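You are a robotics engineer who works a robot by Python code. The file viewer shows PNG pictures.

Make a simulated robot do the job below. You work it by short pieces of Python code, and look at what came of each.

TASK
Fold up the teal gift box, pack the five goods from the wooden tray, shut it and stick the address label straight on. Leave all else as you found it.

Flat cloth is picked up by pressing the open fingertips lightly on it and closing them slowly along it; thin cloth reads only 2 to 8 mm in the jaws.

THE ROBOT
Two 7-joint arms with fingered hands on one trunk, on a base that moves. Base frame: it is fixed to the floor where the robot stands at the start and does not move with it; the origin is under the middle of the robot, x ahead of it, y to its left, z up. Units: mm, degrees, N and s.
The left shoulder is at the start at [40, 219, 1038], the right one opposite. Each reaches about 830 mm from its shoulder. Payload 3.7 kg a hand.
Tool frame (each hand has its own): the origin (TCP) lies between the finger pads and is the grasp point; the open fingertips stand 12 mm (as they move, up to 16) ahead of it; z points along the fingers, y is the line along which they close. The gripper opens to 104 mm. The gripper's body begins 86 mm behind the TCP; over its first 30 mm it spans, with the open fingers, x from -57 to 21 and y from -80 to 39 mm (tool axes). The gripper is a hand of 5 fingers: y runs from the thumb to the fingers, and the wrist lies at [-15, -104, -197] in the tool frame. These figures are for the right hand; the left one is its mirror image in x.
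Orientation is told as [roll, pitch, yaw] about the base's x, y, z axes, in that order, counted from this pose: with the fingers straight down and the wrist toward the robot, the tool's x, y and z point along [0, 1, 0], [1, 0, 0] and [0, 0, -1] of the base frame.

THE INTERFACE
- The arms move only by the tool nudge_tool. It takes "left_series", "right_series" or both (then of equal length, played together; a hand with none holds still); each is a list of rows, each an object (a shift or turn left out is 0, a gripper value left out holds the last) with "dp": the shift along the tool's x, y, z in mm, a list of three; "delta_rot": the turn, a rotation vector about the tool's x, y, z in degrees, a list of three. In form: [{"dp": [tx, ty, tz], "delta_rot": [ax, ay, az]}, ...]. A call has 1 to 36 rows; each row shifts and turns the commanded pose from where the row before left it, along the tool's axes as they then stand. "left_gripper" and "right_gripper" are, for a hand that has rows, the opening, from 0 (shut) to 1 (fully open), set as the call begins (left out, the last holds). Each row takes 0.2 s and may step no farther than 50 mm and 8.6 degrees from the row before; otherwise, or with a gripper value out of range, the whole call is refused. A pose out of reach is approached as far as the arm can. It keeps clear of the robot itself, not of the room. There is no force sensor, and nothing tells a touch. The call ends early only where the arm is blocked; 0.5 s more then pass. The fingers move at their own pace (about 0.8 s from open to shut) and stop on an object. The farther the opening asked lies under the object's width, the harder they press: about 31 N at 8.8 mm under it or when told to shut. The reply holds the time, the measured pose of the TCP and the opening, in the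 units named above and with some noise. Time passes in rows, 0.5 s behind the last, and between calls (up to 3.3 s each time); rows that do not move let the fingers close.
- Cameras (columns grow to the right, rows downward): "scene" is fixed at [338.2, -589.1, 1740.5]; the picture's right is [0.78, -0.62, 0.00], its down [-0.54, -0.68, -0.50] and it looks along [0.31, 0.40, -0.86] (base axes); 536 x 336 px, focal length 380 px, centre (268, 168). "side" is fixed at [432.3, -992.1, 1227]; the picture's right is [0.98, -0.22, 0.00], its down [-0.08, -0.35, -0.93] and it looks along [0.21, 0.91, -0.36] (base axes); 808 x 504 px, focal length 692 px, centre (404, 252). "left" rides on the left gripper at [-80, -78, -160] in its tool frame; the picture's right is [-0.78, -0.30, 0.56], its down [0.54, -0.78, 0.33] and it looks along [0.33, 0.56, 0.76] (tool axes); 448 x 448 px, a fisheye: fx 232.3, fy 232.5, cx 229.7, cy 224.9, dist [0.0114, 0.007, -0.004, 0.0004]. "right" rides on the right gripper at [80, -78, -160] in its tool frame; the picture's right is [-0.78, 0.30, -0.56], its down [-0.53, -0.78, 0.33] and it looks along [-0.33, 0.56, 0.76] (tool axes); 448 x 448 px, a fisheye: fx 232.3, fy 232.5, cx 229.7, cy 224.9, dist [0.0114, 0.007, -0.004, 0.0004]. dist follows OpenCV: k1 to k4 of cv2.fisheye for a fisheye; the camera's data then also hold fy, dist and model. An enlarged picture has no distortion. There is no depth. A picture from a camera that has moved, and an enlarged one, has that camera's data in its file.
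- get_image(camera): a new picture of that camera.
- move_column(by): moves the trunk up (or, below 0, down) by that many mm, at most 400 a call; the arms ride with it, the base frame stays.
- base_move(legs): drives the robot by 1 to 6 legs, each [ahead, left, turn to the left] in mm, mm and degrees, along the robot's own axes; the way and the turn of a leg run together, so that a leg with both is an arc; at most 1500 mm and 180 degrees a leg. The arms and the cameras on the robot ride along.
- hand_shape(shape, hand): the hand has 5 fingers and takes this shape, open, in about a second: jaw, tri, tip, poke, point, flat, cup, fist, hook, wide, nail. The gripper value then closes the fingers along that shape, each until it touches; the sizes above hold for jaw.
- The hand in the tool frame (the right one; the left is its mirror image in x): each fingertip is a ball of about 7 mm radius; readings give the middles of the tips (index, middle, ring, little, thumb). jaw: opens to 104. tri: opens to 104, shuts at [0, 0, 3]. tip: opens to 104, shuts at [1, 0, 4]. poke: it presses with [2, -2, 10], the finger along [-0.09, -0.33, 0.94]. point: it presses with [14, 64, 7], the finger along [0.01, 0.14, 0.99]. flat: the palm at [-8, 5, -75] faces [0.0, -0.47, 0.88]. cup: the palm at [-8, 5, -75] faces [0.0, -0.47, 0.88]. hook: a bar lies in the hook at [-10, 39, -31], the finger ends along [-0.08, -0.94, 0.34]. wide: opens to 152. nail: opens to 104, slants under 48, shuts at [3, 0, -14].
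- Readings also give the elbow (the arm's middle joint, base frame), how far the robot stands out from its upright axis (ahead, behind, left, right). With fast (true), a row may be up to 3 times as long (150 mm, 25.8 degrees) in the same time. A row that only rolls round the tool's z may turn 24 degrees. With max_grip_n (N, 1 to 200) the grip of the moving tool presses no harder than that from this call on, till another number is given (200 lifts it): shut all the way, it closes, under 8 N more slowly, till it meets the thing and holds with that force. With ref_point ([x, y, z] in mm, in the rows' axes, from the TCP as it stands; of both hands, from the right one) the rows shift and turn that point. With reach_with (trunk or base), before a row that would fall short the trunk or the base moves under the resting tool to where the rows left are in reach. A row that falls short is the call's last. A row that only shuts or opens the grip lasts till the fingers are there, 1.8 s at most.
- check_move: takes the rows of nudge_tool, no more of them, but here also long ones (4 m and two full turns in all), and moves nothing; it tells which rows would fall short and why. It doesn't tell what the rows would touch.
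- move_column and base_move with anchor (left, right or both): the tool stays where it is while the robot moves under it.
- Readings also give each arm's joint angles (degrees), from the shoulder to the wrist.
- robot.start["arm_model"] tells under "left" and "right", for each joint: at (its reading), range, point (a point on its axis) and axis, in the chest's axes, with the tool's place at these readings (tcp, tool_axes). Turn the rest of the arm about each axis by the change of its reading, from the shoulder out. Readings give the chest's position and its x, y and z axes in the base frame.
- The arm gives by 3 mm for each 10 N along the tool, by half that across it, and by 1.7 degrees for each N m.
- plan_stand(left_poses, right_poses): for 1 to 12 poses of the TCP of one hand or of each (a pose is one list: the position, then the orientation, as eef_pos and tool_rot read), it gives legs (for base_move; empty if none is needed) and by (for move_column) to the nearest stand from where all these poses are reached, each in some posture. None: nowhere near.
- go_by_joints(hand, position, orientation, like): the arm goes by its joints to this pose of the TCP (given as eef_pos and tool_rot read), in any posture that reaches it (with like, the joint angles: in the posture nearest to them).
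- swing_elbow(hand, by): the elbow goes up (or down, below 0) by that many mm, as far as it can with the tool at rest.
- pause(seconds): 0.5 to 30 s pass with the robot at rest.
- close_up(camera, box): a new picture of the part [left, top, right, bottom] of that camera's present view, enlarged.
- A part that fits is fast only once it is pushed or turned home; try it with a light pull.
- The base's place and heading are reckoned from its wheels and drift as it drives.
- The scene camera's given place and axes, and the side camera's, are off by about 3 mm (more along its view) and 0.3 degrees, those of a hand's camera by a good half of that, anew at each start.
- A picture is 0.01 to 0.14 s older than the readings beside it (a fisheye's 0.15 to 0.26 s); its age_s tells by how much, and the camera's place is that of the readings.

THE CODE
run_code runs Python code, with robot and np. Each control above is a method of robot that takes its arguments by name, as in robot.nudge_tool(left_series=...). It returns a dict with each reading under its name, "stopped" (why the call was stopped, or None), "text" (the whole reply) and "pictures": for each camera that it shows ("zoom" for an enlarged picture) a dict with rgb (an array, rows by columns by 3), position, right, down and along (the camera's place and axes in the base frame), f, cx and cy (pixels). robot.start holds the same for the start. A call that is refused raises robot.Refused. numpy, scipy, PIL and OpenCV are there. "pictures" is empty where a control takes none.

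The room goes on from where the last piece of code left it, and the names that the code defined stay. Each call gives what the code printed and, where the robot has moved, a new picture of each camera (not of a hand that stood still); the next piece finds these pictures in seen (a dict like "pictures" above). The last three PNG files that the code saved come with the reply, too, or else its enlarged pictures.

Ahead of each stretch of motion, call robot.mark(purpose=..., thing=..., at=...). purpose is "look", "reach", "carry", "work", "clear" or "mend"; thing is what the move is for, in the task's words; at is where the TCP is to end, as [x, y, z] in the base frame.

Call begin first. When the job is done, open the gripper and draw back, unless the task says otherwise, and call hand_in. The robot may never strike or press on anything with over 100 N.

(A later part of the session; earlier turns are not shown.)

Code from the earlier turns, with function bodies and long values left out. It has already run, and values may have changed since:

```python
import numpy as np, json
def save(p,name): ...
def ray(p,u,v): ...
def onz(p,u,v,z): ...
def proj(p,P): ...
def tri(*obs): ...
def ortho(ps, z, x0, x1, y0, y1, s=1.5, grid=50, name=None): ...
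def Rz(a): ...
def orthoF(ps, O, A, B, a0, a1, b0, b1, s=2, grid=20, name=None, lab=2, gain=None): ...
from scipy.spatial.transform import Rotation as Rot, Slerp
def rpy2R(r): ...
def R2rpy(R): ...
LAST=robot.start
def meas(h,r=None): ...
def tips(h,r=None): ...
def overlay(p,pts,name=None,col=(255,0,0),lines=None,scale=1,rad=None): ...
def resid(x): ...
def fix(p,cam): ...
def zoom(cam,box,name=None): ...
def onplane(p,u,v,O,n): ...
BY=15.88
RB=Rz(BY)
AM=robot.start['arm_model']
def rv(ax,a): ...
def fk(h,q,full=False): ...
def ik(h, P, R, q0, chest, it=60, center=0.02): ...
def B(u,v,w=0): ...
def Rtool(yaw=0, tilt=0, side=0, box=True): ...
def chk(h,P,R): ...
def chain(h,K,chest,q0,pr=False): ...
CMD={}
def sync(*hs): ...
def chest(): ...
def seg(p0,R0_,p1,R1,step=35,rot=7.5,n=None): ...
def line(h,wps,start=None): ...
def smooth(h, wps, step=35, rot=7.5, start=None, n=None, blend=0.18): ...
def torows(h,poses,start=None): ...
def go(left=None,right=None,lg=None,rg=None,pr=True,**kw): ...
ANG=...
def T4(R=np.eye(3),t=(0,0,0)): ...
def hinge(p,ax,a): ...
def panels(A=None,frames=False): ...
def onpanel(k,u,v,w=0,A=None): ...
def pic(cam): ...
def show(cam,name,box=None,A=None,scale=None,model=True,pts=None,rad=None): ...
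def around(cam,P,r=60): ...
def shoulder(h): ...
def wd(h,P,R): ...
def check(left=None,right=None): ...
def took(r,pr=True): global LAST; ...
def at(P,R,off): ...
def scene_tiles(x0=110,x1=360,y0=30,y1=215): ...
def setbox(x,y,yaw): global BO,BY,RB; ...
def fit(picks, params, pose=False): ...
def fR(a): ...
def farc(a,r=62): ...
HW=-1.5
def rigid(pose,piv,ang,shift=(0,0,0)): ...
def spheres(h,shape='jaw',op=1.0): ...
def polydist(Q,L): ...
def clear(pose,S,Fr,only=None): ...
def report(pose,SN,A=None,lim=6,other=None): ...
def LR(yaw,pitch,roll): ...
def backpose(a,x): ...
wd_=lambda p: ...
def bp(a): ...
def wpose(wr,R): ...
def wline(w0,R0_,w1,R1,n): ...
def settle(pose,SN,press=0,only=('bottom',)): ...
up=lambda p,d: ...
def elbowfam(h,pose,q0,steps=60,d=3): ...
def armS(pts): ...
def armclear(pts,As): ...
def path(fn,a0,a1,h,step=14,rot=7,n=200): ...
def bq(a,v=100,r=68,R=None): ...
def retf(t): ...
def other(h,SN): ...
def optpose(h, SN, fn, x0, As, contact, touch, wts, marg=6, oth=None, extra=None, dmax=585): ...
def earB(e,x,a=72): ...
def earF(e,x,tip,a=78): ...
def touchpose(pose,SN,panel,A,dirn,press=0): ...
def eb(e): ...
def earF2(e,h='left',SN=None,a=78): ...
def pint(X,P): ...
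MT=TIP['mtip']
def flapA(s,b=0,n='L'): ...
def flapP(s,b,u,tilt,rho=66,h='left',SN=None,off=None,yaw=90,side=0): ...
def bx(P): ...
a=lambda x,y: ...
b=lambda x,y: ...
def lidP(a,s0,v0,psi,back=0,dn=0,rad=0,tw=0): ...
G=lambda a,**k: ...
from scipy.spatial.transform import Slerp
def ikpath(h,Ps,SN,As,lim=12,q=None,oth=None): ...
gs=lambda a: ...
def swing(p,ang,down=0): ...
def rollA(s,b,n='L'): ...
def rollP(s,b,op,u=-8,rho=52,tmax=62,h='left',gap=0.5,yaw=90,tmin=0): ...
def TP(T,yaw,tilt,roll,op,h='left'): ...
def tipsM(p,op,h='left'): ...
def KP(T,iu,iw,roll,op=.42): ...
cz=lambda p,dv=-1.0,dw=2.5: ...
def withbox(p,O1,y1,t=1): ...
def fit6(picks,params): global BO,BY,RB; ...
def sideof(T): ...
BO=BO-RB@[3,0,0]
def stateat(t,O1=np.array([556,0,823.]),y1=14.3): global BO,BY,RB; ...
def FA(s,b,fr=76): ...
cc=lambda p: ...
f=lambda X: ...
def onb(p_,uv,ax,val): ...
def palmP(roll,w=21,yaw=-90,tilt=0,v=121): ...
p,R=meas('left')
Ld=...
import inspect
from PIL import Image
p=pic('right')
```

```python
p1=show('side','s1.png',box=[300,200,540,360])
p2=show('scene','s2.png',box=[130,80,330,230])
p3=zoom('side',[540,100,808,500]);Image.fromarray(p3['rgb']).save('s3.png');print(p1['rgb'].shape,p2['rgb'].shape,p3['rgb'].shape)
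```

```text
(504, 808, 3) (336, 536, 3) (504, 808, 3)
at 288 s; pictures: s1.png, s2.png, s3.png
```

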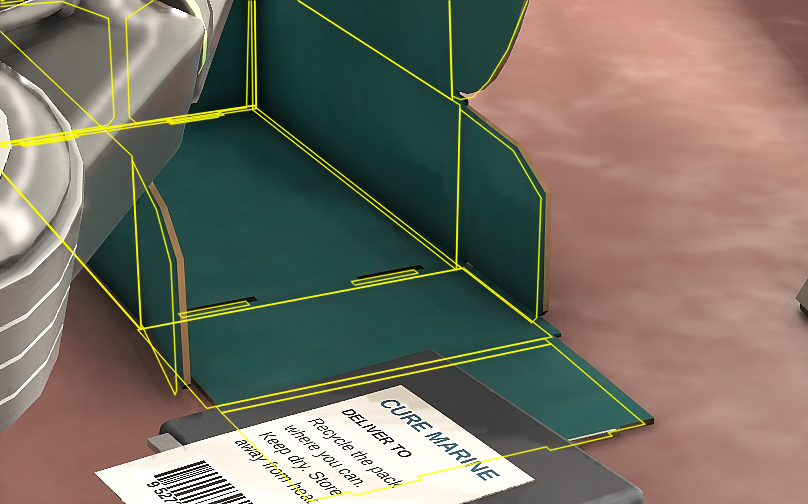

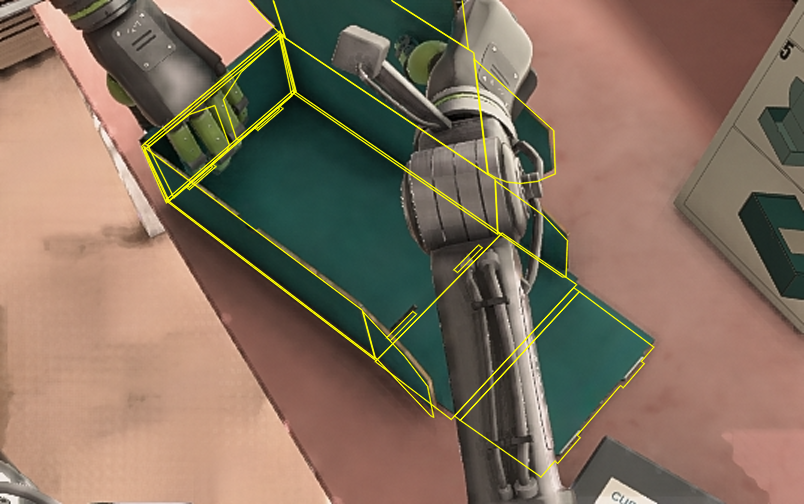

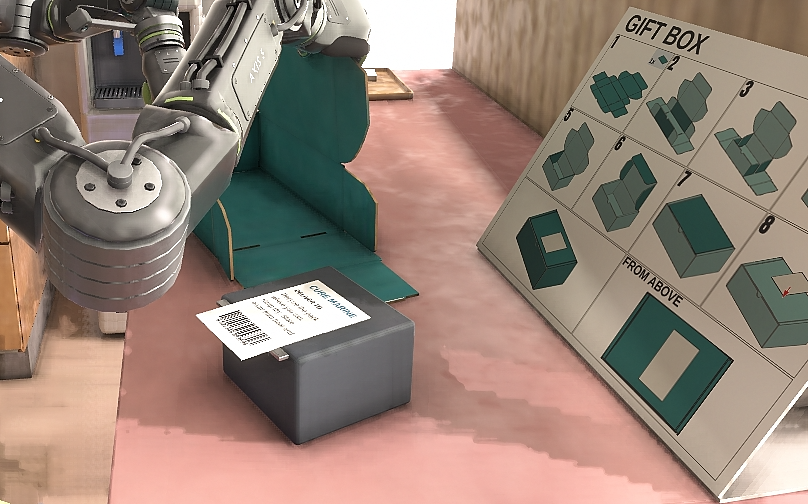

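```python
fit([(p1,(653,419),'inR',(73,-292,0)),(p1,(388,272),'bottom',(42,-119.3,0)),(p1,(219,302),'bottom',(-42,-119.3,0)),
     (p2,a(657,345),'inR',(73,-292,0)),(p2,a(404,319),'bottom',(-42,-119.3,0)),(p2,a(283,33),'back',(160,113,0)),(p1,(562,333),'sideR',(80,-206.5,0))],[],pose=True)
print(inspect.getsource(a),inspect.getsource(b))
p1=show('side','s1.png',box=[300,200,540,360])
p2=show('scene','s2.png',box=[130,80,330,230])
print(bx(CMD['left'][0]),bx(CMD['right'][0]),tipsM(meas('left'),.28),((tips('right')-BO)@RB).round(1))
```

```text
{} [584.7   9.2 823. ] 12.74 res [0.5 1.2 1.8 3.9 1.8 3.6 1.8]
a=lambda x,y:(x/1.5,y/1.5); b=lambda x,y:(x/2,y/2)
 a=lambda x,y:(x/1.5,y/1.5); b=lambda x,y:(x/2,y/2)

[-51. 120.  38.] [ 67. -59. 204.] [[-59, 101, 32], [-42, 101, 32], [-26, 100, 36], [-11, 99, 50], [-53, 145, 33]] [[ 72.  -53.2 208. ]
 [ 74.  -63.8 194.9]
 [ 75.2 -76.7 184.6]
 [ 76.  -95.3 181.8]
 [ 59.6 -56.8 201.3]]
at 288 s; pictures: s1.png, s2.png
```

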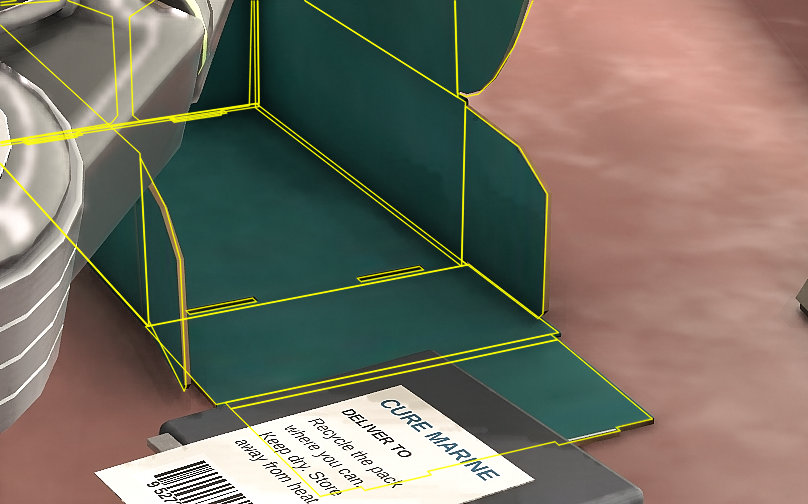

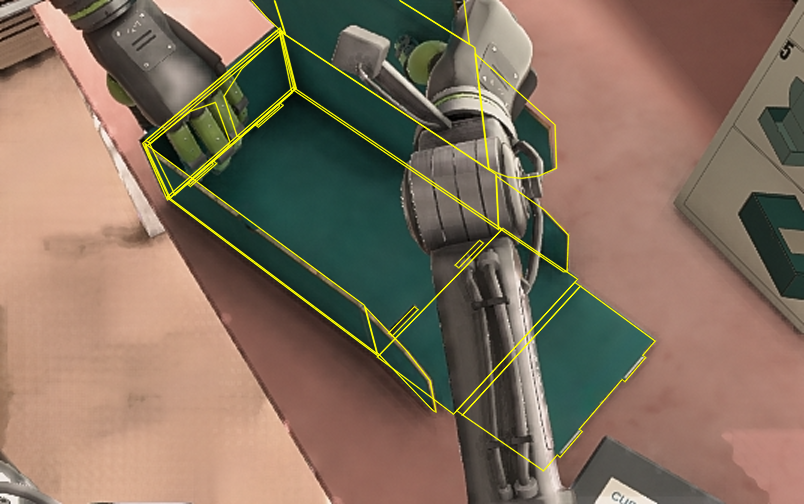

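```python
print(HW,MT)
O0,Y0=BO.copy(),BY
SC0=spheres('right','jaw',0.0)
def lidrot(p,d):
    piv=B(79+0,0,81);ax=RB@np.array([0,1,0]);Rm=rv(ax,d)
    return (piv+Rm@(p[0]-piv),Rm@p[1])
pl=lidrot(CMD['right'],21)
print(bx(pl[0]),wd('right',*pl))
for d in(0,21):
    p=lidrot(meas('right'),d);print(d,report(p,SC0,{'lid':6-d},10))
S6=spheres('right','jaw',.55)
for k in(0,30,60,90,110):
    p=(pl[0]-pl[1][:,2]*k,pl[1]);print(k,bx(p[0]),wd('right',*p),report(p,S6,{'lid':-7},10))
print(RB.T@pl[1])
```

```text
-1.5 [11. 59.  4.]
[111. -59. 200.] 432.0
0 i1/lid:9 i2/lid:2 itip/lid:-2 l1/lid:9 l2/lid:5 ltip/lid:3 m2/lid:6 mtip/lid:-0 r2/lid:7 rtip/lid:1 t2/lid:4 ttip/lid:-3 palm/tuck:2 l0/dustR:8 l1/dustR:9 l2/dustR:9 palm/dustR:4
21 i1/lid:9 i2/lid:2 itip/lid:-2 l1/lid:8 l2/lid:5 ltip/lid:3 m2/lid:6 mtip/lid:-1 r2/lid:6 rtip/lid:1 t2/lid:4 ttip/lid:-2 palm/tuck:2 l0/dustR:7 l1/dustR:8 l2/dustR:8 palm/dustR:4
0 [111. -59. 200.] 432.0 t0/lid:1 t1/lid:3 t2/lid:9 ttip/lid:9 t0/tuck:-5 t1/tuck:3 palm/dustR:8 t0/dustR:8
30 [114. -82. 218.] 439.0 t1/lid:9 t2/lid:9 ttip/lid:9 t0/tuck:6 t1/tuck:5 t2/tuck:9
60 [ 117. -106.  236.] 447.0 ttip/lid:9 t2/tuck:9 ttip/tuck:8
90 [ 119. -130.  255.] 458.0 
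110 [ 121. -145.  267.] 466.0 
[[ 0.14033149  0.98636174 -0.08600924]
 [ 0.61613552 -0.01899769  0.78741101]
 [ 0.77503812 -0.16349191 -0.61039848]]
at 288 s; pictures: none, as the robot has not moved
```

```python
O1=np.array([600,100,823.]);Y1=-27
setbox(O1[0],O1[1],Y1);ANG['lid']=-7
def tipc(SN,k): return SN[0][SN[1]==k+'tip'][0,:3]
def earB(e,SN,tilt=35,yaw=90,r=60,w=48,side=0):
    A={'ebR':e};R=Rtool(yaw,tilt,side)
    t=np.interp(e,[40,100],[0,1]);off=tipc(SN,'i')*(1-t)+tipc(SN,'m')*t
    P=onpanel('ebR',79+w,-(122.3+r),-11,A);n=panels(A,True)['ebR'][0][:3,2]
    return touchpose(at(P,R,off),SN,'ebR',A,n)
def earFr(e,SN,tilt=35,yaw=90,r=60,w=48,side=0,eb=66):
    A={'efR':e,'ebR':eb};R=Rtool(yaw,tilt,side)
    off=np.array([np.interp(e,[20,60,100,120],[-40,-27,-8,4]),7,np.interp(e,[20,60],[-10,3])])
    P=onpanel('efR',-79-w,-(122.3+r),-11,A);n=panels(A,True)['efR'][0][:3,2]
    return touchpose(at(P,R,off),SN,'efR',A,n)
Es=[0,30,60,90,110,125]
Pb=[earB(e,SC0) for e in Es]
q=ikpath('right',Pb,SC0,[{'ebR':e} for e in Es],10)
Pf=[earFr(e,SC0) for e in [-8]+Es[1:]]
q=ikpath('right',Pf,SC0,[{'efR':e,'ebR':68} for e in [-8]+Es[1:]],10,q)
S62=spheres('right','jaw',.62)
SB=[(0,0),(15,8),(30,17),(50,30),(68,42)]
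Pl=[flapP(s,b_,-50,58,h='right',SN=S62,off=[11,7+52*.62,4]) for s,b_ in SB]
q=ikpath('right',Pl,S62,[{**flapA(s,b_,'R'),'efR':95,'ebR':95} for s,b_ in SB],14,q)
setbox(O0[0],O0[1],Y0)
```

```text
0 [  96. -190.   46.] 343 [ 25  65 -48 119  99 -16 -41] 0 [ 332 -517 1010] i1/ebR:0 i2/ebR:0 itip/ebR:2 t2/ebR:7 ttip/ebR:7 ('table', 111)
1 [  64. -188.   46.] 318 [ 26  67 -53 125  77 -12 -20] 0 [ 332 -520 1016] m1/dustR:9 i1/ebR:1 i2/ebR:-0 itip/ebR:2 ('table', 112)
2 [  34. -172.   46.] 299 [ 19  60 -46 129  55 -18  -2] 0 [ 325 -504  981] r1/dustR:10 i1/ebR:2 i2/ebR:-0 itip/ebR:2 m1/ebR:3 m2/ebR:4 ('table', 107)
3 [  11. -147.   46.] 292 [ 16  52 -44 131  46 -26   3] 0 [ 325 -476  941] i2/ebR:7 itip/ebR:8 m1/ebR:0 m2/ebR:1 mtip/ebR:8 r1/ebR:4 r2/ebR:4 rtip/ebR:9 ('table', 89)
4 [   5. -127.   46.] 298 [ 17  46 -44 129  43 -30   3] 0 [ 333 -455  923] l1/ebR:8 l2/ebR:5 ltip/ebR:5 m1/ebR:3 m2/ebR:3 mtip/ebR:10 r1/ebR:0 r2/ebR:0 rtip/ebR:5 ('table', 79)
5 [   6. -114.   46.] 305 [ 19  44 -45 128  42 -32   3] 0 [ 341 -443  916] l1/ebR:3 l2/ebR:1 ltip/ebR:1 m1/ebR:8 m2/ebR:8 r1/ebR:0 r2/ebR:0 rtip/ebR:5 ('table', 75)
0 [-144. -179.   34.] 209 [-11  42 -49 144   3 -36  14] 36 [ 215 -448  893] l1/efR:0 l2/efR:1 ltip/efR:5 ('inR', 128)
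1 [-100. -184.   37.] 218 [ -3  50 -47 144  11 -31  19] 19 [ 255 -477  922] l1/efR:3 l2/efR:0 ltip/efR:3 r1/efR:7 r2/efR:8 ('inR', 136)
2 [ -62. -172.   46.] 236 [  7  53 -47 142  20 -29  20] 0 [ 292 -483  936] l2/efR:4 ltip/efR:2 m1/efR:5 m2/efR:6 r1/efR:2 r2/efR:0 rtip/efR:5 ('inR', 140)
3 [ -33. -147.   46.] 264 [ 15  51 -50 137  27 -29  18] 0 [ 323 -472  936] i1/efR:8 i2/efR:7 itip/efR:8 m1/efR:0 m2/efR:1 mtip/efR:8 r1/efR:10 r2/efR:5 rtip/efR:9 l1/ebR:7 l2/ebR:-4 ltip/ebR:-5 r2/ebR:9 rtip/ebR:9 ('table', 94)
4 [ -21. -122.   46.] 284 [ 21  47 -52 132  29 -30  17] 0 [ 344 -453  927] i1/efR:1 i2/efR:0 itip/efR:1 m1/efR:3 m2/efR:1 mtip/efR:7 l1/ebR:9 l2/ebR:10 ('table', 32)
5 [ -20. -105.   46.] 295 [ 22  43 -53 130  29 -32  16] 0 [ 354 -438  918] i1/efR:1 i2/efR:0 itip/efR:2 m1/efR:9 m2/efR:6 ('table', 23)
0 [ -61. -303.  -73.] 396 [-18  62 -52 107  23  48   0] 0 [ 222 -521  980] m1/inR:-0 r1/inR:7 l0/table:-25 l1/table:-32 l2/table:-35 ltip/table:-36 r1/table:-27 r2/table:-38 rtip/table:-44 ('table', 200)
1 [ -61. -304.   -7.] 335 [-12  75 -60 121  37  47 -10] 0 [ 250 -546 1038] i1/inR:14 i2/inR:13 ltip/inR:14 m1/inR:0 m2/inR:3 r1/inR:6 r2/inR:5 ('table', 200)
2 [ -61. -281.   49.] 282 [ -8  80 -59 133  46  40 -16] 0 [ 262 -553 1065] i2/inR:9 itip/inR:7 ltip/inR:13 m1/inR:3 m2/inR:-0 mtip/inR:7 r1/inR:10 r2/inR:4 rtip/inR:7 ('table', 200)
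3 [ -61. -224.   99.] 239 [ -3  73 -52 142  64  23 -28] 0 [ 268 -542 1030] i2/inR:5 itip/inR:0 m1/inR:9 m2/inR:1 mtip/inR:-0 r2/inR:5 rtip/inR:2 ('table', 200)
4 [ -61. -166.  114.] 242 [-12  45 -29 141  67  -9 -35] 0 [ 220 -465  908] i2/inR:7 itip/inR:1 m2/inR:5 mtip/inR:0 r2/inR:10 rtip/inR:4 ('table', 200)
at 288 s; pictures: none, as the robot has not moved
```

```python
Lrel=(RB.T@(CMD['left'][0]-BO),RB.T@CMD['left'][1])
def evalpose(y,yaw,o0=-5,ul=-52,pr=True):
    # floor's front right corner o0 beyond the table edge
    c=Rz(yaw)@np.array([-79,-125,0]);x=457+.088*(y+c[1])-o0-c[0];setbox(x,y,yaw)
    eb=[wd('right',*earB(e,SC0,25)) for e in(0,60,125)];ef=[wd('right',*earFr(e,SC0,25)) for e in(-8,30,60,125)]
    Pl=[flapP(s,b_,ul,58,h='right',SN=S62,off=[11,7+52*.62,4]) for s,b_ in SB];fl=[wd('right',*p) for p in Pl]
    ro=[wd('right',*rollP(90,b_,.62,u=-30,h='right')[0]) for b_ in(60,100,140)]+[wd('right',B(-48,-121,20),Rtool(88,-3.5)@rv([0,1,0],-r)) for r in(0,28)]
    tb=min(clear(Pl[0],S62[0],{})['table'])
    print(round(x),y,yaw,'eb',eb,'ef',ef,'fl',fl,'roll',ro,'table',round(tb),'L',wd('left',BO+RB@Lrel[0],RB@Lrel[1]),wd('left',B(-11,-110,25),Rtool(-90,18)))
    return x
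np.set_printoptions(legacy='1.25')
for y in(120,170,220,260):
    for yaw in(-30,-36,-42): evalpose(y,yaw)
setbox(O0[0],O0[1],Y0)
```

```text
597 120 -30 eb [312.0, 274.0, 290.0] ef [203.0, 204.0, 218.0, 287.0] fl [383.0, 319.0, 264.0, 225.0, 234.0] roll [270.0, 277.0, 300.0, 319.0, 309.0] table 200 L 527.0 468.0
605 120 -36 eb [284.0, 255.0, 281.0] ef [218.0, 209.0, 216.0, 281.0] fl [374.0, 308.0, 253.0, 216.0, 229.0] roll [263.0, 273.0, 295.0, 322.0, 327.0] table 200 L 552.0 480.0
611 120 -42 eb [258.0, 239.0, 274.0] ef [240.0, 222.0, 220.0, 279.0] fl [371.0, 305.0, 250.0, 215.0, 231.0] roll [262.0, 273.0, 294.0, 328.0, 347.0] table 200 L 576.0 490.0
602 170 -30 eb [319.0, 289.0, 314.0] ef [238.0, 233.0, 245.0, 314.0] fl [378.0, 313.0, 262.0, 233.0, 252.0] roll [294.0, 305.0, 323.0, 355.0, 353.0] table 200 L 546.0 472.0
610 170 -36 eb [293.0, 273.0, 308.0] ef [256.0, 243.0, 247.0, 312.0] fl [373.0, 307.0, 256.0, 230.0, 253.0] roll [291.0, 304.0, 322.0, 360.0, 371.0] table 200 L 571.0 483.0
616 170 -42 eb [270.0, 261.0, 305.0] ef [281.0, 260.0, 256.0, 313.0] fl [375.0, 310.0, 260.0, 236.0, 260.0] roll [293.0, 307.0, 324.0, 367.0, 392.0] table 200 L 592.0 493.0
606 220 -30 eb [333.0, 311.0, 344.0] ef [277.0, 269.0, 278.0, 347.0] fl [380.0, 315.0, 268.0, 251.0, 279.0] roll [324.0, 339.0, 353.0, 394.0, 397.0] table 200 L 570.0 481.0
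614 220 -36 eb [310.0, 298.0, 340.0] ef [298.0, 282.0, 284.0, 347.0] fl [379.0, 314.0, 268.0, 254.0, 283.0] roll [324.0, 340.0, 353.0, 401.0, 417.0] table 200 L 592.0 492.0
620 220 -42 eb [290.0, 290.0, 340.0] ef [324.0, 302.0, 296.0, 350.0] fl [386.0, 323.0, 278.0, 265.0, 295.0] roll [329.0, 346.0, 358.0, 409.0, 438.0] table 200 L 613.0 501.0
610 260 -30 eb [349.0, 333.0, 371.0] ef [310.0, 300.0, 308.0, 376.0] fl [387.0, 323.0, 280.0, 271.0, 304.0] roll [351.0, 368.0, 379.0, 427.0, 434.0] table 200 L 591.0 492.0
617 260 -36 eb [328.0, 323.0, 369.0] ef [333.0, 316.0, 316.0, 377.0] fl [389.0, 326.0, 284.0, 278.0, 312.0] roll [353.0, 371.0, 382.0, 435.0, 454.0] table 200 L 612.0 502.0
624 260 -42 eb [311.0, 318.0, 370.0] ef [360.0, 337.0, 330.0, 382.0] fl [399.0, 338.0, 298.0, 293.0, 325.0] roll [360.0, 378.0, 388.0, 444.0, 476.0] table 200 L 631.0 511.0
at 288 s; pictures: none, as the robot has not moved
```

```python
ANG['lid']=6
robot.mark(purpose='reach',thing='gift box left wall',at=CMD['left'][0].round().tolist())
go(left=[CMD['left']],lg=0,max_grip_n=200)
p0=CMD['right'];pl=lidrot(p0,21)
Pr=path(lambda d:lidrot(p0,d),0,21,'right',step=10)
check(right=Pr)
robot.mark(purpose='work',thing='gift box lid',at=pl[0].round().tolist())
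go(right=Pr)
ANG['lid']=-15
p1=show('side','s1.png',box=[280,30,560,360])
```

```text
t 289.8 stopped None base [161.3, -35.6, 6.5] chest z 1136.0
left box [-52.3 122.6  35.9] w 3.0 q [ 43.  49. -49. 122.  82. -72. -27.] elbow [312. 437. 986.] err [-1.6  2.4 -2.1] 0.9
   tips [[-59.3, 116.1, 33.4], [-42.5, 114.0, 33.0], [-25.4, 115.2, 35.9], [-9.0, 115.1, 47.9], [-52.7, 133.7, 32.4]]
right box [ 66.6 -59.8 204.9] w 0.1 q [ 50.  48. -44. 118.  62. -45.  66.] elbow [ 432. -450. 1003.] err [-0.1 -1.1  1.3] 0.1
   tips [[73.5, -53.3, 208.2], [74.2, -63.9, 195.2], [75.5, -76.7, 184.9], [75.7, -96.3, 181.0], [61.8, -57.1, 201.7]]
check 5 rows: ok
t 291.2 stopped None base [161.3, -35.6, 6.5] chest z 1136.5
left box [-50.6 120.5  35.2] w 3.1 q [ 43.  49. -49. 122.  82. -72. -27.] elbow [312. 437. 986.] err [ 0.1  0.3 -2.8] 0.9
   tips [[-56.2, 112.6, 32.1], [-40.8, 111.8, 32.2], [-24.2, 112.6, 35.6], [-7.3, 113.0, 47.1], [-52.3, 130.8, 31.9]]
right box [110.2 -59.1 203.5] w 0.1 q [ 62.  38. -47.  98.  78. -62.  64.] elbow [ 482. -406. 1029.] err [-1.2 -0.4  3.7] 0.2
   tips [[116.4, -52.4, 204.6], [113.9, -63.2, 191.7], [112.1, -75.8, 181.7], [111.6, -94.7, 178.0], [103.2, -56.0, 202.9]]
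at 291 s; pictures: scene, right, left, side, s1.png
```

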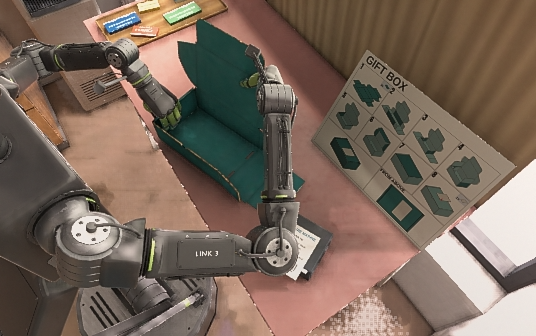

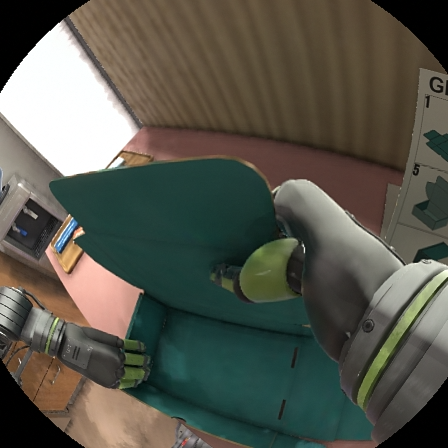

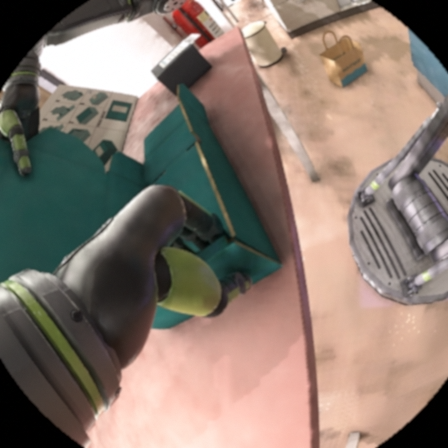

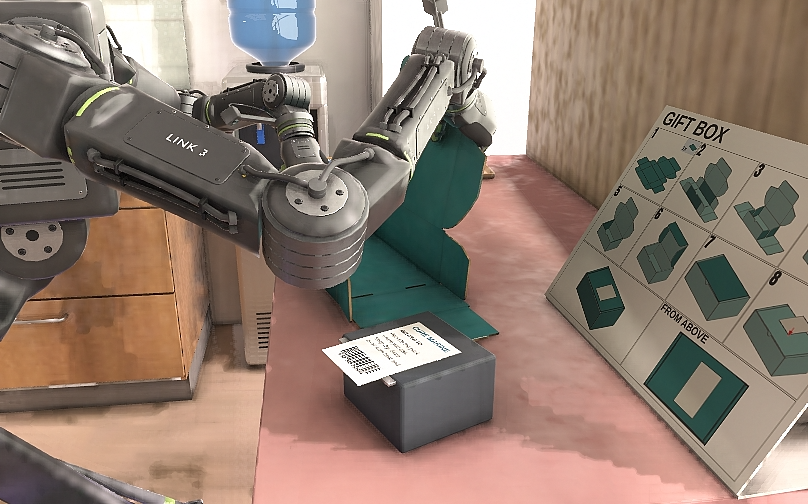

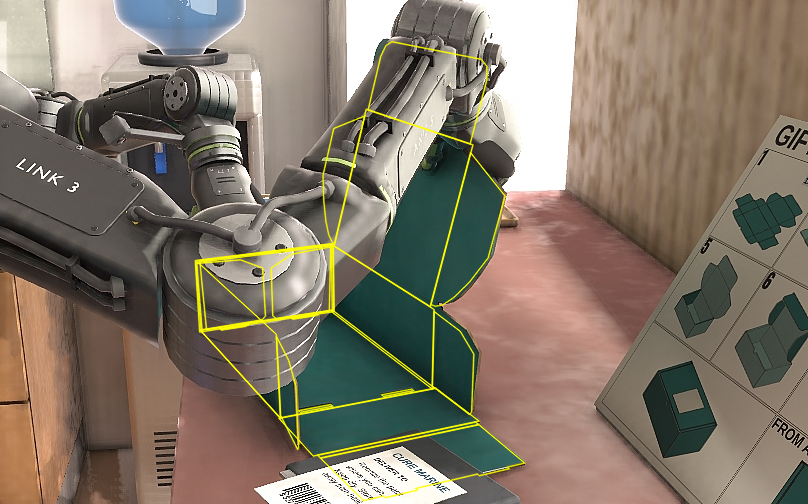

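```python
ANG['lid']=-7
O0,Y0=BO.copy(),BY
O1=np.array([609,225,823.]);Y1=-32
pl=CMD['right'];uu=RB@np.array([1,0,0.])
Pret=line('right',[(pl[0]-pl[1][:,2]*15-uu*6,None,12),(pl[0]-pl[1][:,2]*90-uu*10,None,28)])
Lc=CMD['left'];N=16
tt=(1-np.cos(np.linspace(0,np.pi,N+1)[1:]))/2*.6+np.linspace(0,1,N+1)[1:]*.4
PL=[withbox(Lc,O1,Y1,t) for t in tt]
setbox(O1[0],O1[1],Y1)
e0=earB(0,SC0,25);pa=(e0[0]+RB@[20,-55,35],e0[1]);
setbox(O0[0],O0[1],Y0)
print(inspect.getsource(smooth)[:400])
pm=(Pret[-1][0]*.5+pa[0]*.5+[0,-35,45],Slerp([0,1],Rot.from_matrix([Pret[-1][1],pa[1]]))(.45).as_matrix())
fn=pint([0,.5,1],[Pret[-1],pm,pa]);M=N+2
PR=[fn(t) for t in np.linspace(0,1,M+1)[1:]]
q=np.array(LAST['right_joint angles'],float);ql=np.array(LAST['left_joint angles'],float)
for i,p in enumerate(PR):
    t=tt[min(i,N-1)];O=O0+(O1-O0)*t;setbox(O[0],O[1],Y0+(Y1-Y0)*t)
    q,e,pts=ik('right',*p,q,chest());ql,el,ptl=ik('left',*PL[min(i,N-1)],ql,chest())
    print(i,p[0].round(),wd('right',*p),np.round(q).astype(int),round(e),pts[3].round(),report(p,SC0,None,25),armclear(pts,[{}]),'| L',round(el),np.round(ql).astype(int),armclear(ptl,[{}]))
setbox(O0[0],O0[1],Y0)
print(max(np.degrees(Rot.from_matrix(x[1]@y[1].T).magnitude()) for x,y in zip(PR,PR[1:])))
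check(left=[Lc]*len(Pret)+PL,right=Pret+PR)
```

```text
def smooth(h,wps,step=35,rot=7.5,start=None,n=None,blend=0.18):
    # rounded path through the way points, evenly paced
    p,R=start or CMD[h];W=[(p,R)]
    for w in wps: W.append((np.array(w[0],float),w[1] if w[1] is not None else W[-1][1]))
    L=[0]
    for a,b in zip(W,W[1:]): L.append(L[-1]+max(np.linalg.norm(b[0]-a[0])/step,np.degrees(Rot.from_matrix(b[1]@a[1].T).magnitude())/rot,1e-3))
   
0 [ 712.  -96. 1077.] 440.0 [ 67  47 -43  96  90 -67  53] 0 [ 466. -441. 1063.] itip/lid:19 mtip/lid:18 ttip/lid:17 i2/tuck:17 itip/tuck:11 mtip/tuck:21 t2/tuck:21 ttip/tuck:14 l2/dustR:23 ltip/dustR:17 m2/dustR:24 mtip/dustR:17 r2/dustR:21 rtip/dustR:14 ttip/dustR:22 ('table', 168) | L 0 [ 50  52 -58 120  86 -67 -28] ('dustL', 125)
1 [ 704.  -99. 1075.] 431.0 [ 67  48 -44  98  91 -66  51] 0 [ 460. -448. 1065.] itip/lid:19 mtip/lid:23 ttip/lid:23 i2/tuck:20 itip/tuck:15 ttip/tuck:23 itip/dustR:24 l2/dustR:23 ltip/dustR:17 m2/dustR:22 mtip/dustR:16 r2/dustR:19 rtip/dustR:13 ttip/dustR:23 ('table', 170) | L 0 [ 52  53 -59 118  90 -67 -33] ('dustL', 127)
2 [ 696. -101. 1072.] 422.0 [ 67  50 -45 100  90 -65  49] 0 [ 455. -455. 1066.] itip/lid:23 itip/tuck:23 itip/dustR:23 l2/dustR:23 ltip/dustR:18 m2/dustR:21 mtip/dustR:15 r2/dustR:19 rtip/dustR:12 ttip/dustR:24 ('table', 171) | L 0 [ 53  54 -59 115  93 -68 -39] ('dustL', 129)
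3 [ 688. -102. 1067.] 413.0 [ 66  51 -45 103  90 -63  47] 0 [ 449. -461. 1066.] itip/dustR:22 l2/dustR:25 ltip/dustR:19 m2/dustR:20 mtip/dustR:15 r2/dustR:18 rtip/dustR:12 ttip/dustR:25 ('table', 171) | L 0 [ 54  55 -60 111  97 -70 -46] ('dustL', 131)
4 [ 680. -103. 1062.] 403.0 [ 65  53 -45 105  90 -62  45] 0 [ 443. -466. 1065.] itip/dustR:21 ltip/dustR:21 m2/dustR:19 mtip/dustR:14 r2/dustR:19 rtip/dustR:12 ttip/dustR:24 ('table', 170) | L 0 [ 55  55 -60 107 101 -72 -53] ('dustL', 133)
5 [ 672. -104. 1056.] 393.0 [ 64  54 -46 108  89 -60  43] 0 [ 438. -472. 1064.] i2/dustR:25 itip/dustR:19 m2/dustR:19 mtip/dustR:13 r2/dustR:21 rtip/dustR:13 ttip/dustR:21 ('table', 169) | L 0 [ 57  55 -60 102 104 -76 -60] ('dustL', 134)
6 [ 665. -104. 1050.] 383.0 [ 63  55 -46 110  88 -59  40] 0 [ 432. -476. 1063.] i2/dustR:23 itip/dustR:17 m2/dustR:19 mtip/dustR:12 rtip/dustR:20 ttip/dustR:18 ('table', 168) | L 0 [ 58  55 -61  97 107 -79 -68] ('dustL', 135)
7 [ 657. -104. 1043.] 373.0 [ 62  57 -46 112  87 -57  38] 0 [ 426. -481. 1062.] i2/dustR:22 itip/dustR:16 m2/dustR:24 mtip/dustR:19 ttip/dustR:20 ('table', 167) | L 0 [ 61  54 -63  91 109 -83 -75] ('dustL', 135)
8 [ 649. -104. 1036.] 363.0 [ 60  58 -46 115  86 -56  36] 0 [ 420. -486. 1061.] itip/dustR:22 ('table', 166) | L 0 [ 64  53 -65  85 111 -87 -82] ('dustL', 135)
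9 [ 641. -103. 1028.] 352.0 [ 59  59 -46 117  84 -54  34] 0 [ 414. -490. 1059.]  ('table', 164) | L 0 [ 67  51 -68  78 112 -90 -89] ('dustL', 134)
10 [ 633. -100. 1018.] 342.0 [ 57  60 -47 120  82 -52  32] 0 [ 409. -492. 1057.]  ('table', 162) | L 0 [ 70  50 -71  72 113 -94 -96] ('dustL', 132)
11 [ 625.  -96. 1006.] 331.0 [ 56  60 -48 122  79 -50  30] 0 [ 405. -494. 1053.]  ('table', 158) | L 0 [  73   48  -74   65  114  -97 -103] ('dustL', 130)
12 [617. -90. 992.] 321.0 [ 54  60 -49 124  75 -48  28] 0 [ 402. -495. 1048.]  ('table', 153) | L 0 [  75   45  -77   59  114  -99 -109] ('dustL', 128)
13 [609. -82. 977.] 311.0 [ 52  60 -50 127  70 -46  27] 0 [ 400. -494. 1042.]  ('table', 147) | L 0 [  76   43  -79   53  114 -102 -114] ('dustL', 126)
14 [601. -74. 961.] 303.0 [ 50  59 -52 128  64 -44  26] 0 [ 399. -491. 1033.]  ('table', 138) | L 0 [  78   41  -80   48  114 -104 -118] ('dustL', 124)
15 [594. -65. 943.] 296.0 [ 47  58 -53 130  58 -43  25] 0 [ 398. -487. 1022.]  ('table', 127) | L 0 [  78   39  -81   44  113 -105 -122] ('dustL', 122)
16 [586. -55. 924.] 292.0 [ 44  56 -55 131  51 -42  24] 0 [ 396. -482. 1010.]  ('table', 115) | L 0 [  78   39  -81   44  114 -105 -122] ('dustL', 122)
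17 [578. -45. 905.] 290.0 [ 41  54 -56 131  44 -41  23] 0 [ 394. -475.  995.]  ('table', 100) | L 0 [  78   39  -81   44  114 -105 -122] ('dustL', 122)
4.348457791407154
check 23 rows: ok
at 291 s; pictures: scene, side
```

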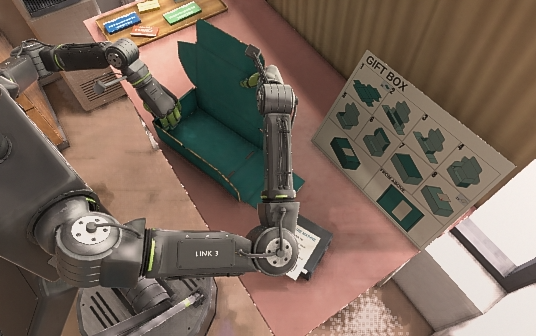

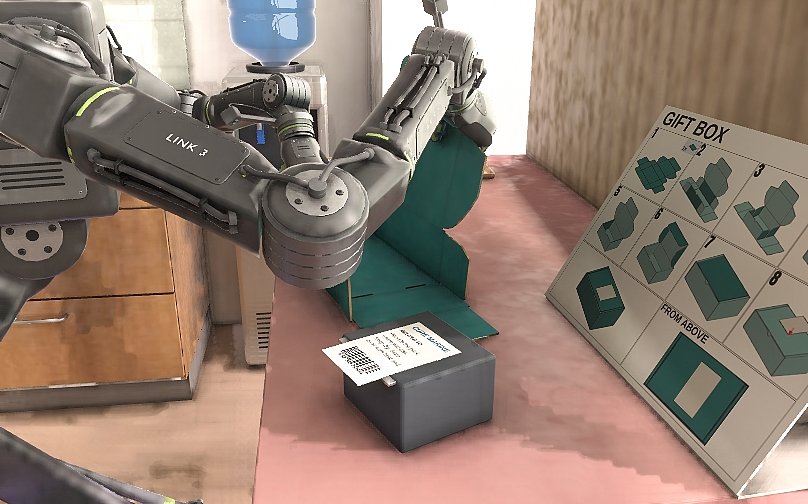

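```python
print(AM['left']['range'])
robot.mark(purpose='clear',thing='gift box lid',at=Pret[-1][0].round().tolist())
go(right=Pret,rg=0.45)
p1=show('side','s1.png',box=[280,30,560,360])
p2=show('scene','s2.png',box=[120,10,340,230])
```

```text
[[-66.0, 170.0], [-23.0, 147.0], [-147.0, 147.0], [2.0, 144.0], [-164.0, 164.0], [-115.0, 115.0], [-172.0, 172.0]]
t 292.7 stopped None base [161.3, -35.6, 6.5] chest z 1136.1
left box [-50.4 120.5  35. ] w 2.8 q [ 43.  49. -49. 122.  82. -72. -26.] elbow [307. 435. 986.] err [ 0.3  0.3 -3. ] 0.4
   tips [[-56.5, 112.3, 30.7], [-37.6, 112.4, 32.2], [-23.3, 112.9, 34.2], [-9.0, 114.3, 47.8], [-51.2, 130.1, 32.8]]
right box [ 105.3 -130.9  257.3] w 45.8 q [ 67.  45. -42.  94.  90. -69.  57.] elbow [ 469. -436. 1062.] err [-3.9 -1.3  2.5] 0.2
   tips [[135.7, -125.0, 254.4], [133.3, -135.2, 241.5], [132.2, -148.6, 230.5], [132.9, -167.2, 226.0], [74.0, -128.2, 260.3]]
at 293 s; pictures: scene, right, side, s1.png, s2.png
```

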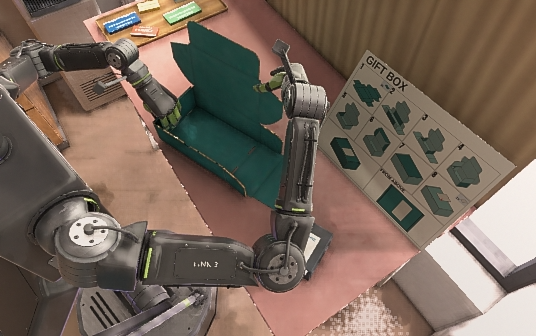

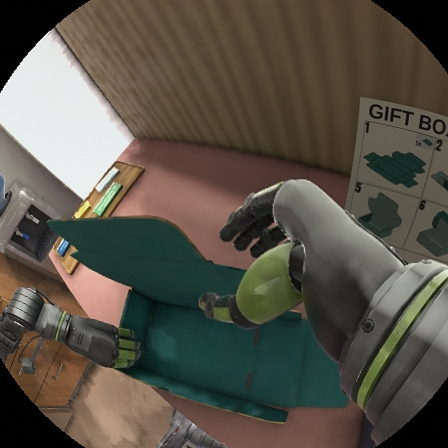

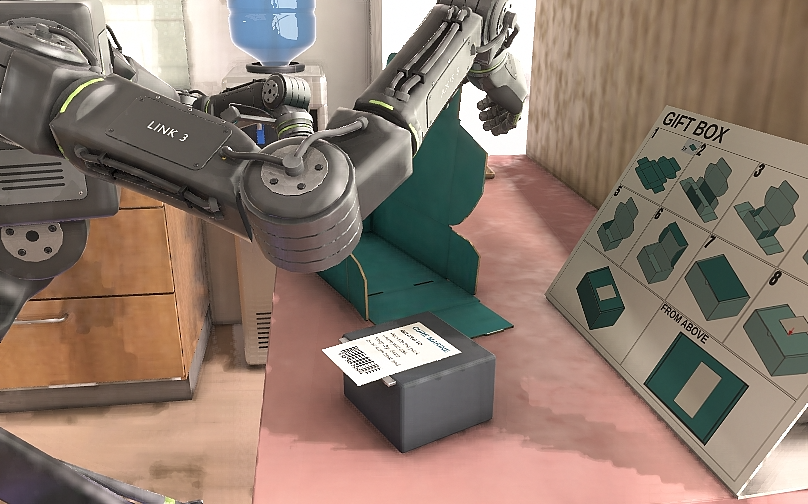

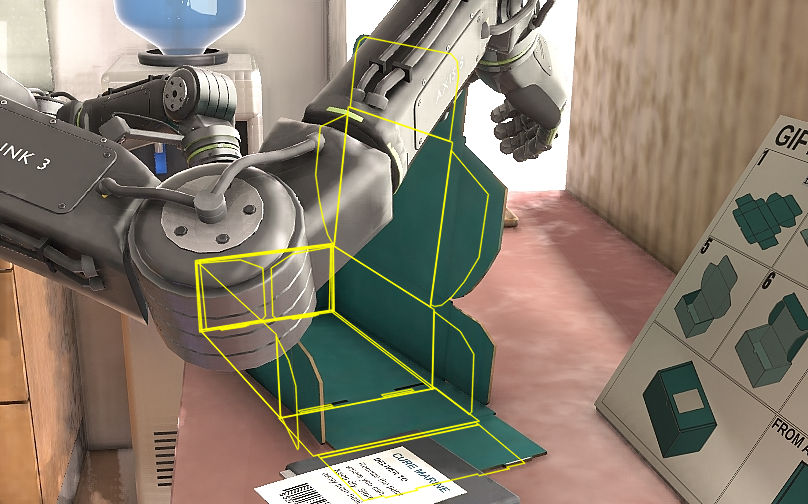

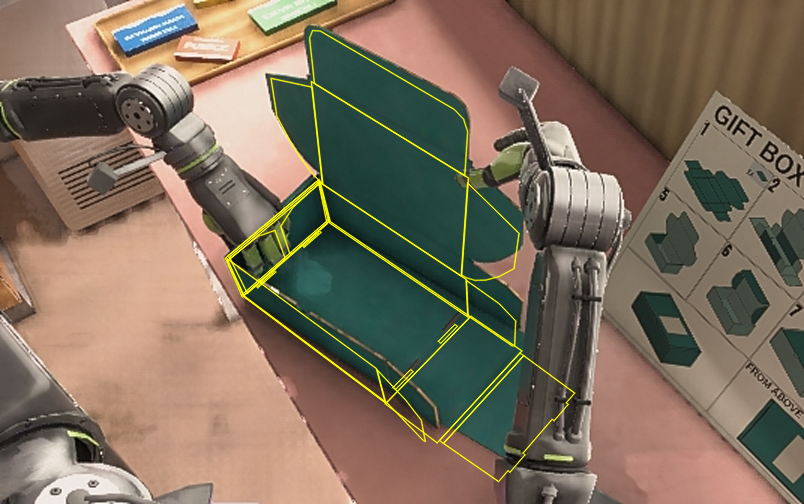

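```python
fit([(p1,(546,453),'inR',(73,-292,0)),(p1,(413,387),'bottom',(42,-119.3,0)),(p1,(339,403),'bottom',(-42,-119.3,0)),
     (p2,a(452,322),'bottom',(42,-119.3,0)),(p2,a(323,177),'back',(160,113,0)),(p1,(496,412),'sideR',(80,-206.5,0)),(p1,(506,191),'dustR',(282,-186,0)),(p2,a(266,73),'dustL',(282,186,0)),
     (p1,(325,443),'efR',(-82,-195,0)),(p1,(494,348),'ebR',(142,-197,0))],['lid','efR','back'],pose=True)
p1=show('side','s1.png',box=[280,30,560,360])
p2=show('scene','s2.png',box=[140,80,230,160])
p3=show('right','s3.png',box=[60,260,220,420],model=False)
print(((tips('left')-BO)@RB).round(1))
```

```text
{'lid': -4.2, 'efR': -7.9, 'back': 88.3} [596.4  15.8 823. ] 15.91 res [2.  0.8 4.6 2.7 0.9 0.8 1.9 1.2 1.6 1.9]
[[-63.3 112.1  30.7]
 [-44.4 111.1  32.2]
 [-30.1 110.9  34.2]
 [-15.7 111.5  47.8]
 [-57.  129.6  32.8]]
at 293 s; pictures: s1.png, s2.png, s3.png
```

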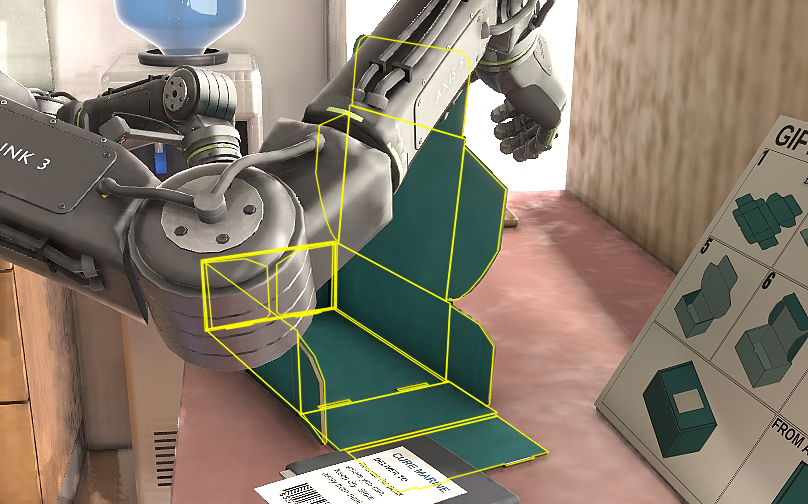

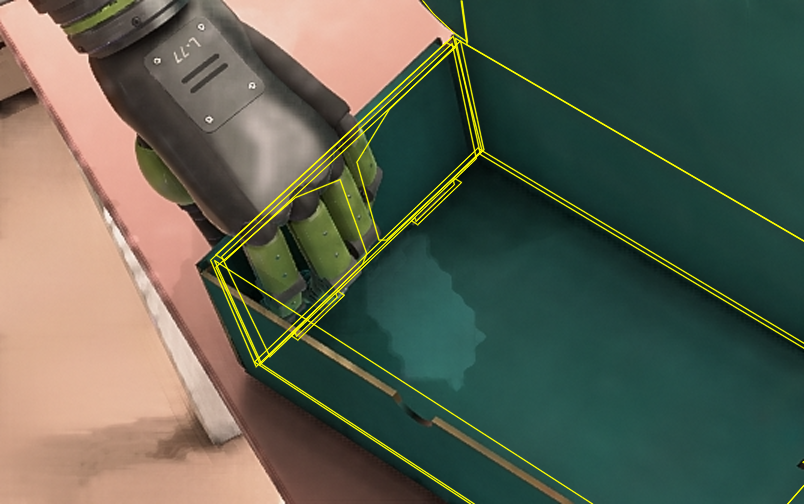

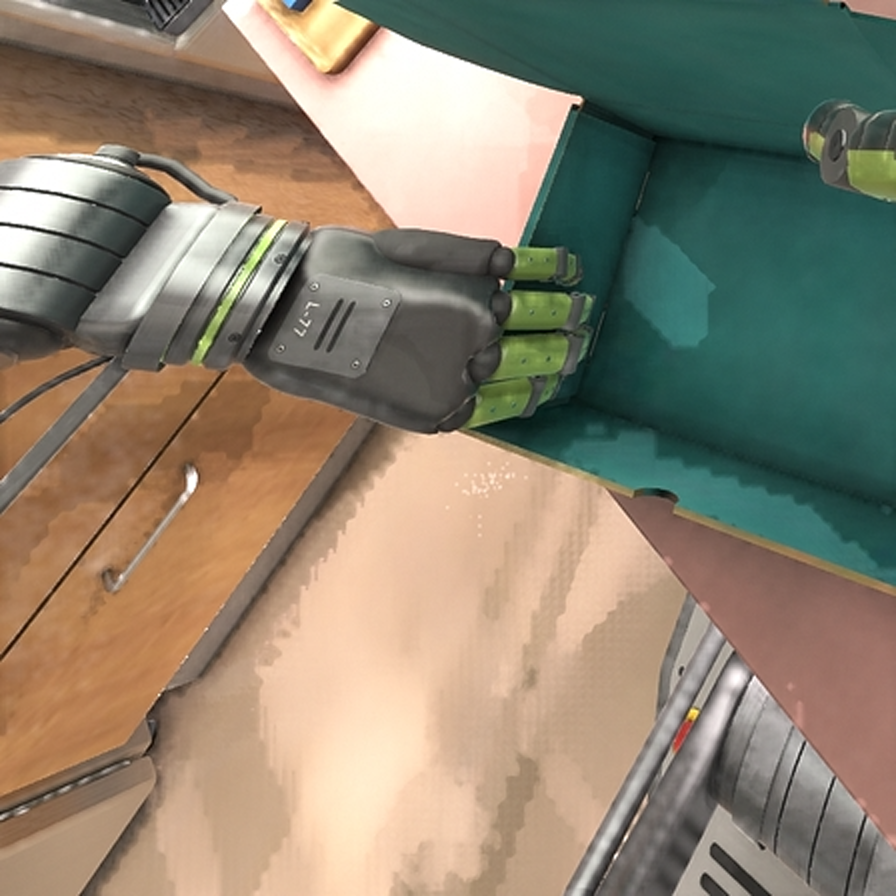

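```python
ANG.update(front=86)
O0,Y0=BO.copy(),BY
O1=np.array([608,220,823.]);Y1=-32
Lc=CMD['left'];N=17
tt=(1-np.cos(np.linspace(0,np.pi,N+1)[1:]))/2*.6+np.linspace(0,1,N+1)[1:]*.4
PL=[withbox(Lc,O1,Y1,t) for t in tt]
setbox(O1[0],O1[1],Y1)
e0=earB(0,SC0,25);pa=(e0[0]+RB@[25,-60,45],e0[1])
setbox(O0[0],O0[1],Y0)
pr0=CMD['right']
sl=Slerp([0,1],Rot.from_matrix([pr0[1],pa[1]]))
fn=pint([0,.25,.6,1],[pr0,(pr0[0]+[-15,-40,8],sl(.15).as_matrix()),(pr0[0]*.45+pa[0]*.55+[0,-70,45],sl(.55).as_matrix()),pa]);M=N+1
PR=[fn(t) for t in np.linspace(0,1,M+1)[1:]]
q=np.array(LAST['right_joint angles'],float);ql=np.array(LAST['left_joint angles'],float);S4=spheres('right','jaw',.4)
for i,p in enumerate(PR):
    t=tt[min(i,N-1)];O=O0+(O1-O0)*t;setbox(O[0],O[1],Y0+(Y1-Y0)*t)
    q,e,pts=ik('right',*p,q,chest());ql,el,ptl=ik('left',*PL[min(i,N-1)],ql,chest())
    print(i,p[0].round(),wd('right',*p),round(e),pts[3].round(),report(p,S4 if i<3 else SC0,None,25),armclear(pts,[{}]),'| L',round(el),np.round(ql[4:]).astype(int))
setbox(O0[0],O0[1],Y0)
ok=check(left=PL,right=PR)
```

```text
0 [ 718. -105. 1082.] 448.0 0 [ 467. -441. 1066.] rtip/dustR:22 ('table', 171) | L 0 [ 86 -67 -28]
1 [ 715. -116. 1084.] 446.0 0 [ 462. -449. 1070.]  ('table', 175) | L 0 [ 89 -67 -33]
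2 [ 712. -125. 1085.] 443.0 0 [ 456. -457. 1072.]  ('table', 177) | L 0 [ 93 -68 -38]
3 [ 707. -131. 1086.] 439.0 0 [ 451. -463. 1074.]  ('table', 179) | L 0 [ 97 -69 -45]
4 [ 702. -135. 1085.] 433.0 0 [ 446. -467. 1074.]  ('table', 179) | L 0 [100 -72 -51]
5 [ 694. -137. 1081.] 424.0 0 [ 439. -473. 1073.]  ('table', 178) | L 0 [103 -75 -59]
6 [ 684. -140. 1074.] 411.0 0 [ 431. -481. 1071.]  ('table', 176) | L 0 [106 -78 -66]
7 [ 673. -141. 1065.] 398.0 0 [ 421. -488. 1068.]  ('table', 173) | L 0 [109 -82 -73]
8 [ 662. -143. 1054.] 383.0 0 [ 410. -496. 1065.]  ('table', 170) | L 0 [111 -85 -80]
9 [ 651. -144. 1042.] 369.0 0 [ 399. -503. 1063.]  ('table', 168) | L 0 [112 -89 -87]
10 [ 641. -144. 1031.] 356.0 0 [ 389. -508. 1060.]  ('table', 165) | L 0 [113 -92 -93]
11 [ 632. -141. 1019.] 343.0 0 [ 381. -512. 1058.]  ('table', 163) | L 0 [ 114  -95 -100]
12 [ 623. -134. 1005.] 330.0 0 [ 376. -514. 1054.]  ('table', 159) | L 0 [ 115  -98 -106]
13 [ 614. -123.  989.] 318.0 0 [ 374. -513. 1048.]  ('table', 153) | L 0 [ 115 -100 -111]
14 [ 605. -110.  972.] 306.0 0 [ 375. -509. 1039.]  ('table', 144) | L 0 [ 115 -102 -116]
15 [597. -94. 954.] 297.0 0 [ 378. -503. 1027.]  ('table', 132) | L 0 [ 115 -104 -120]
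16 [588. -77. 935.] 290.0 0 [ 381. -493. 1011.]  ('table', 116) | L 0 [ 114 -106 -123]
17 [580. -58. 915.] 287.0 0 [ 384. -481.  992.]  ('table', 97) | L 0 [ 114 -106 -123]
check 18 rows: ok
at 293 s; pictures: scene, side
```

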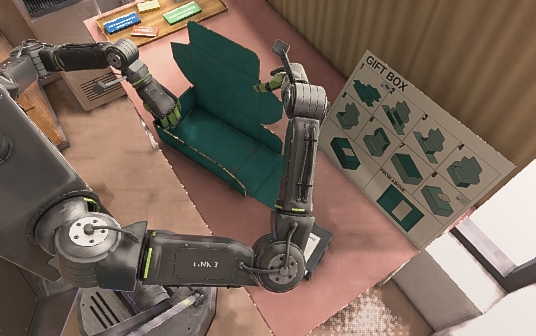

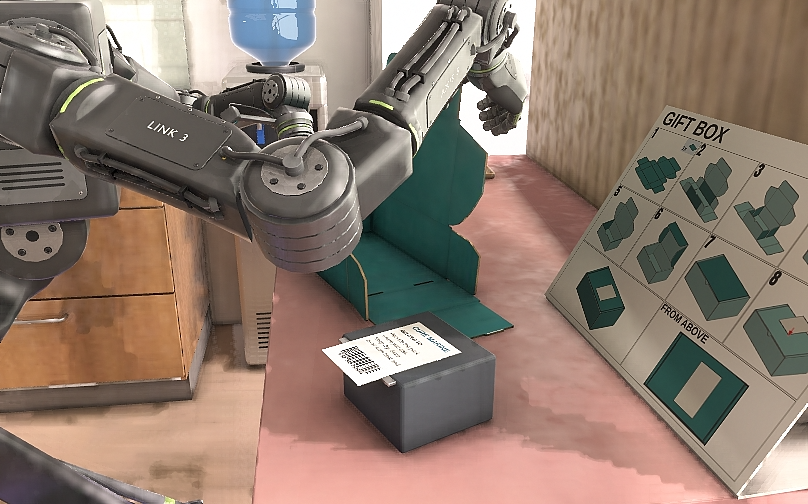

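```python
robot.mark(purpose='carry',thing='gift box',at=PL[-1][0].round().tolist())
setbox(O1[0],O1[1],Y1)
go(left=PL,right=PR,rg=0)
p1=show('side','s1.png',box=[200,30,500,330])
p2=show('scene','s2.png',box=[100,0,320,200])
```

```text
t 296.9 stopped None base [161.3, -35.5, 6.5] chest z 1135.6
left box [-58.  122.3  34.5] w 2.0 q [  70.   39.  -61.   47.   99. -112. -121.] elbow [ 403.  399. 1056.] err [-1.   2.7 -3.5] 0.3
   tips [[-66.9, 114.0, 30.4], [-47.3, 113.5, 30.1], [-31.1, 115.3, 35.9], [-17.2, 116.0, 48.4], [-57.3, 132.2, 32.8]]
right box [ 124.  -251.5   92.9] w 0.0 q [ 36.  54. -47. 132.  50. -45.  16.] elbow [ 379. -479.  983.] err [ 0.3 -1.2  1.1] 0.1
   tips [[119.3, -245.0, 91.6], [134.0, -246.6, 91.8], [152.6, -246.7, 94.3], [166.9, -250.9, 106.1], [125.6, -252.6, 90.1]]
at 297 s; pictures: scene, right, left, side, s1.png, s2.png
```

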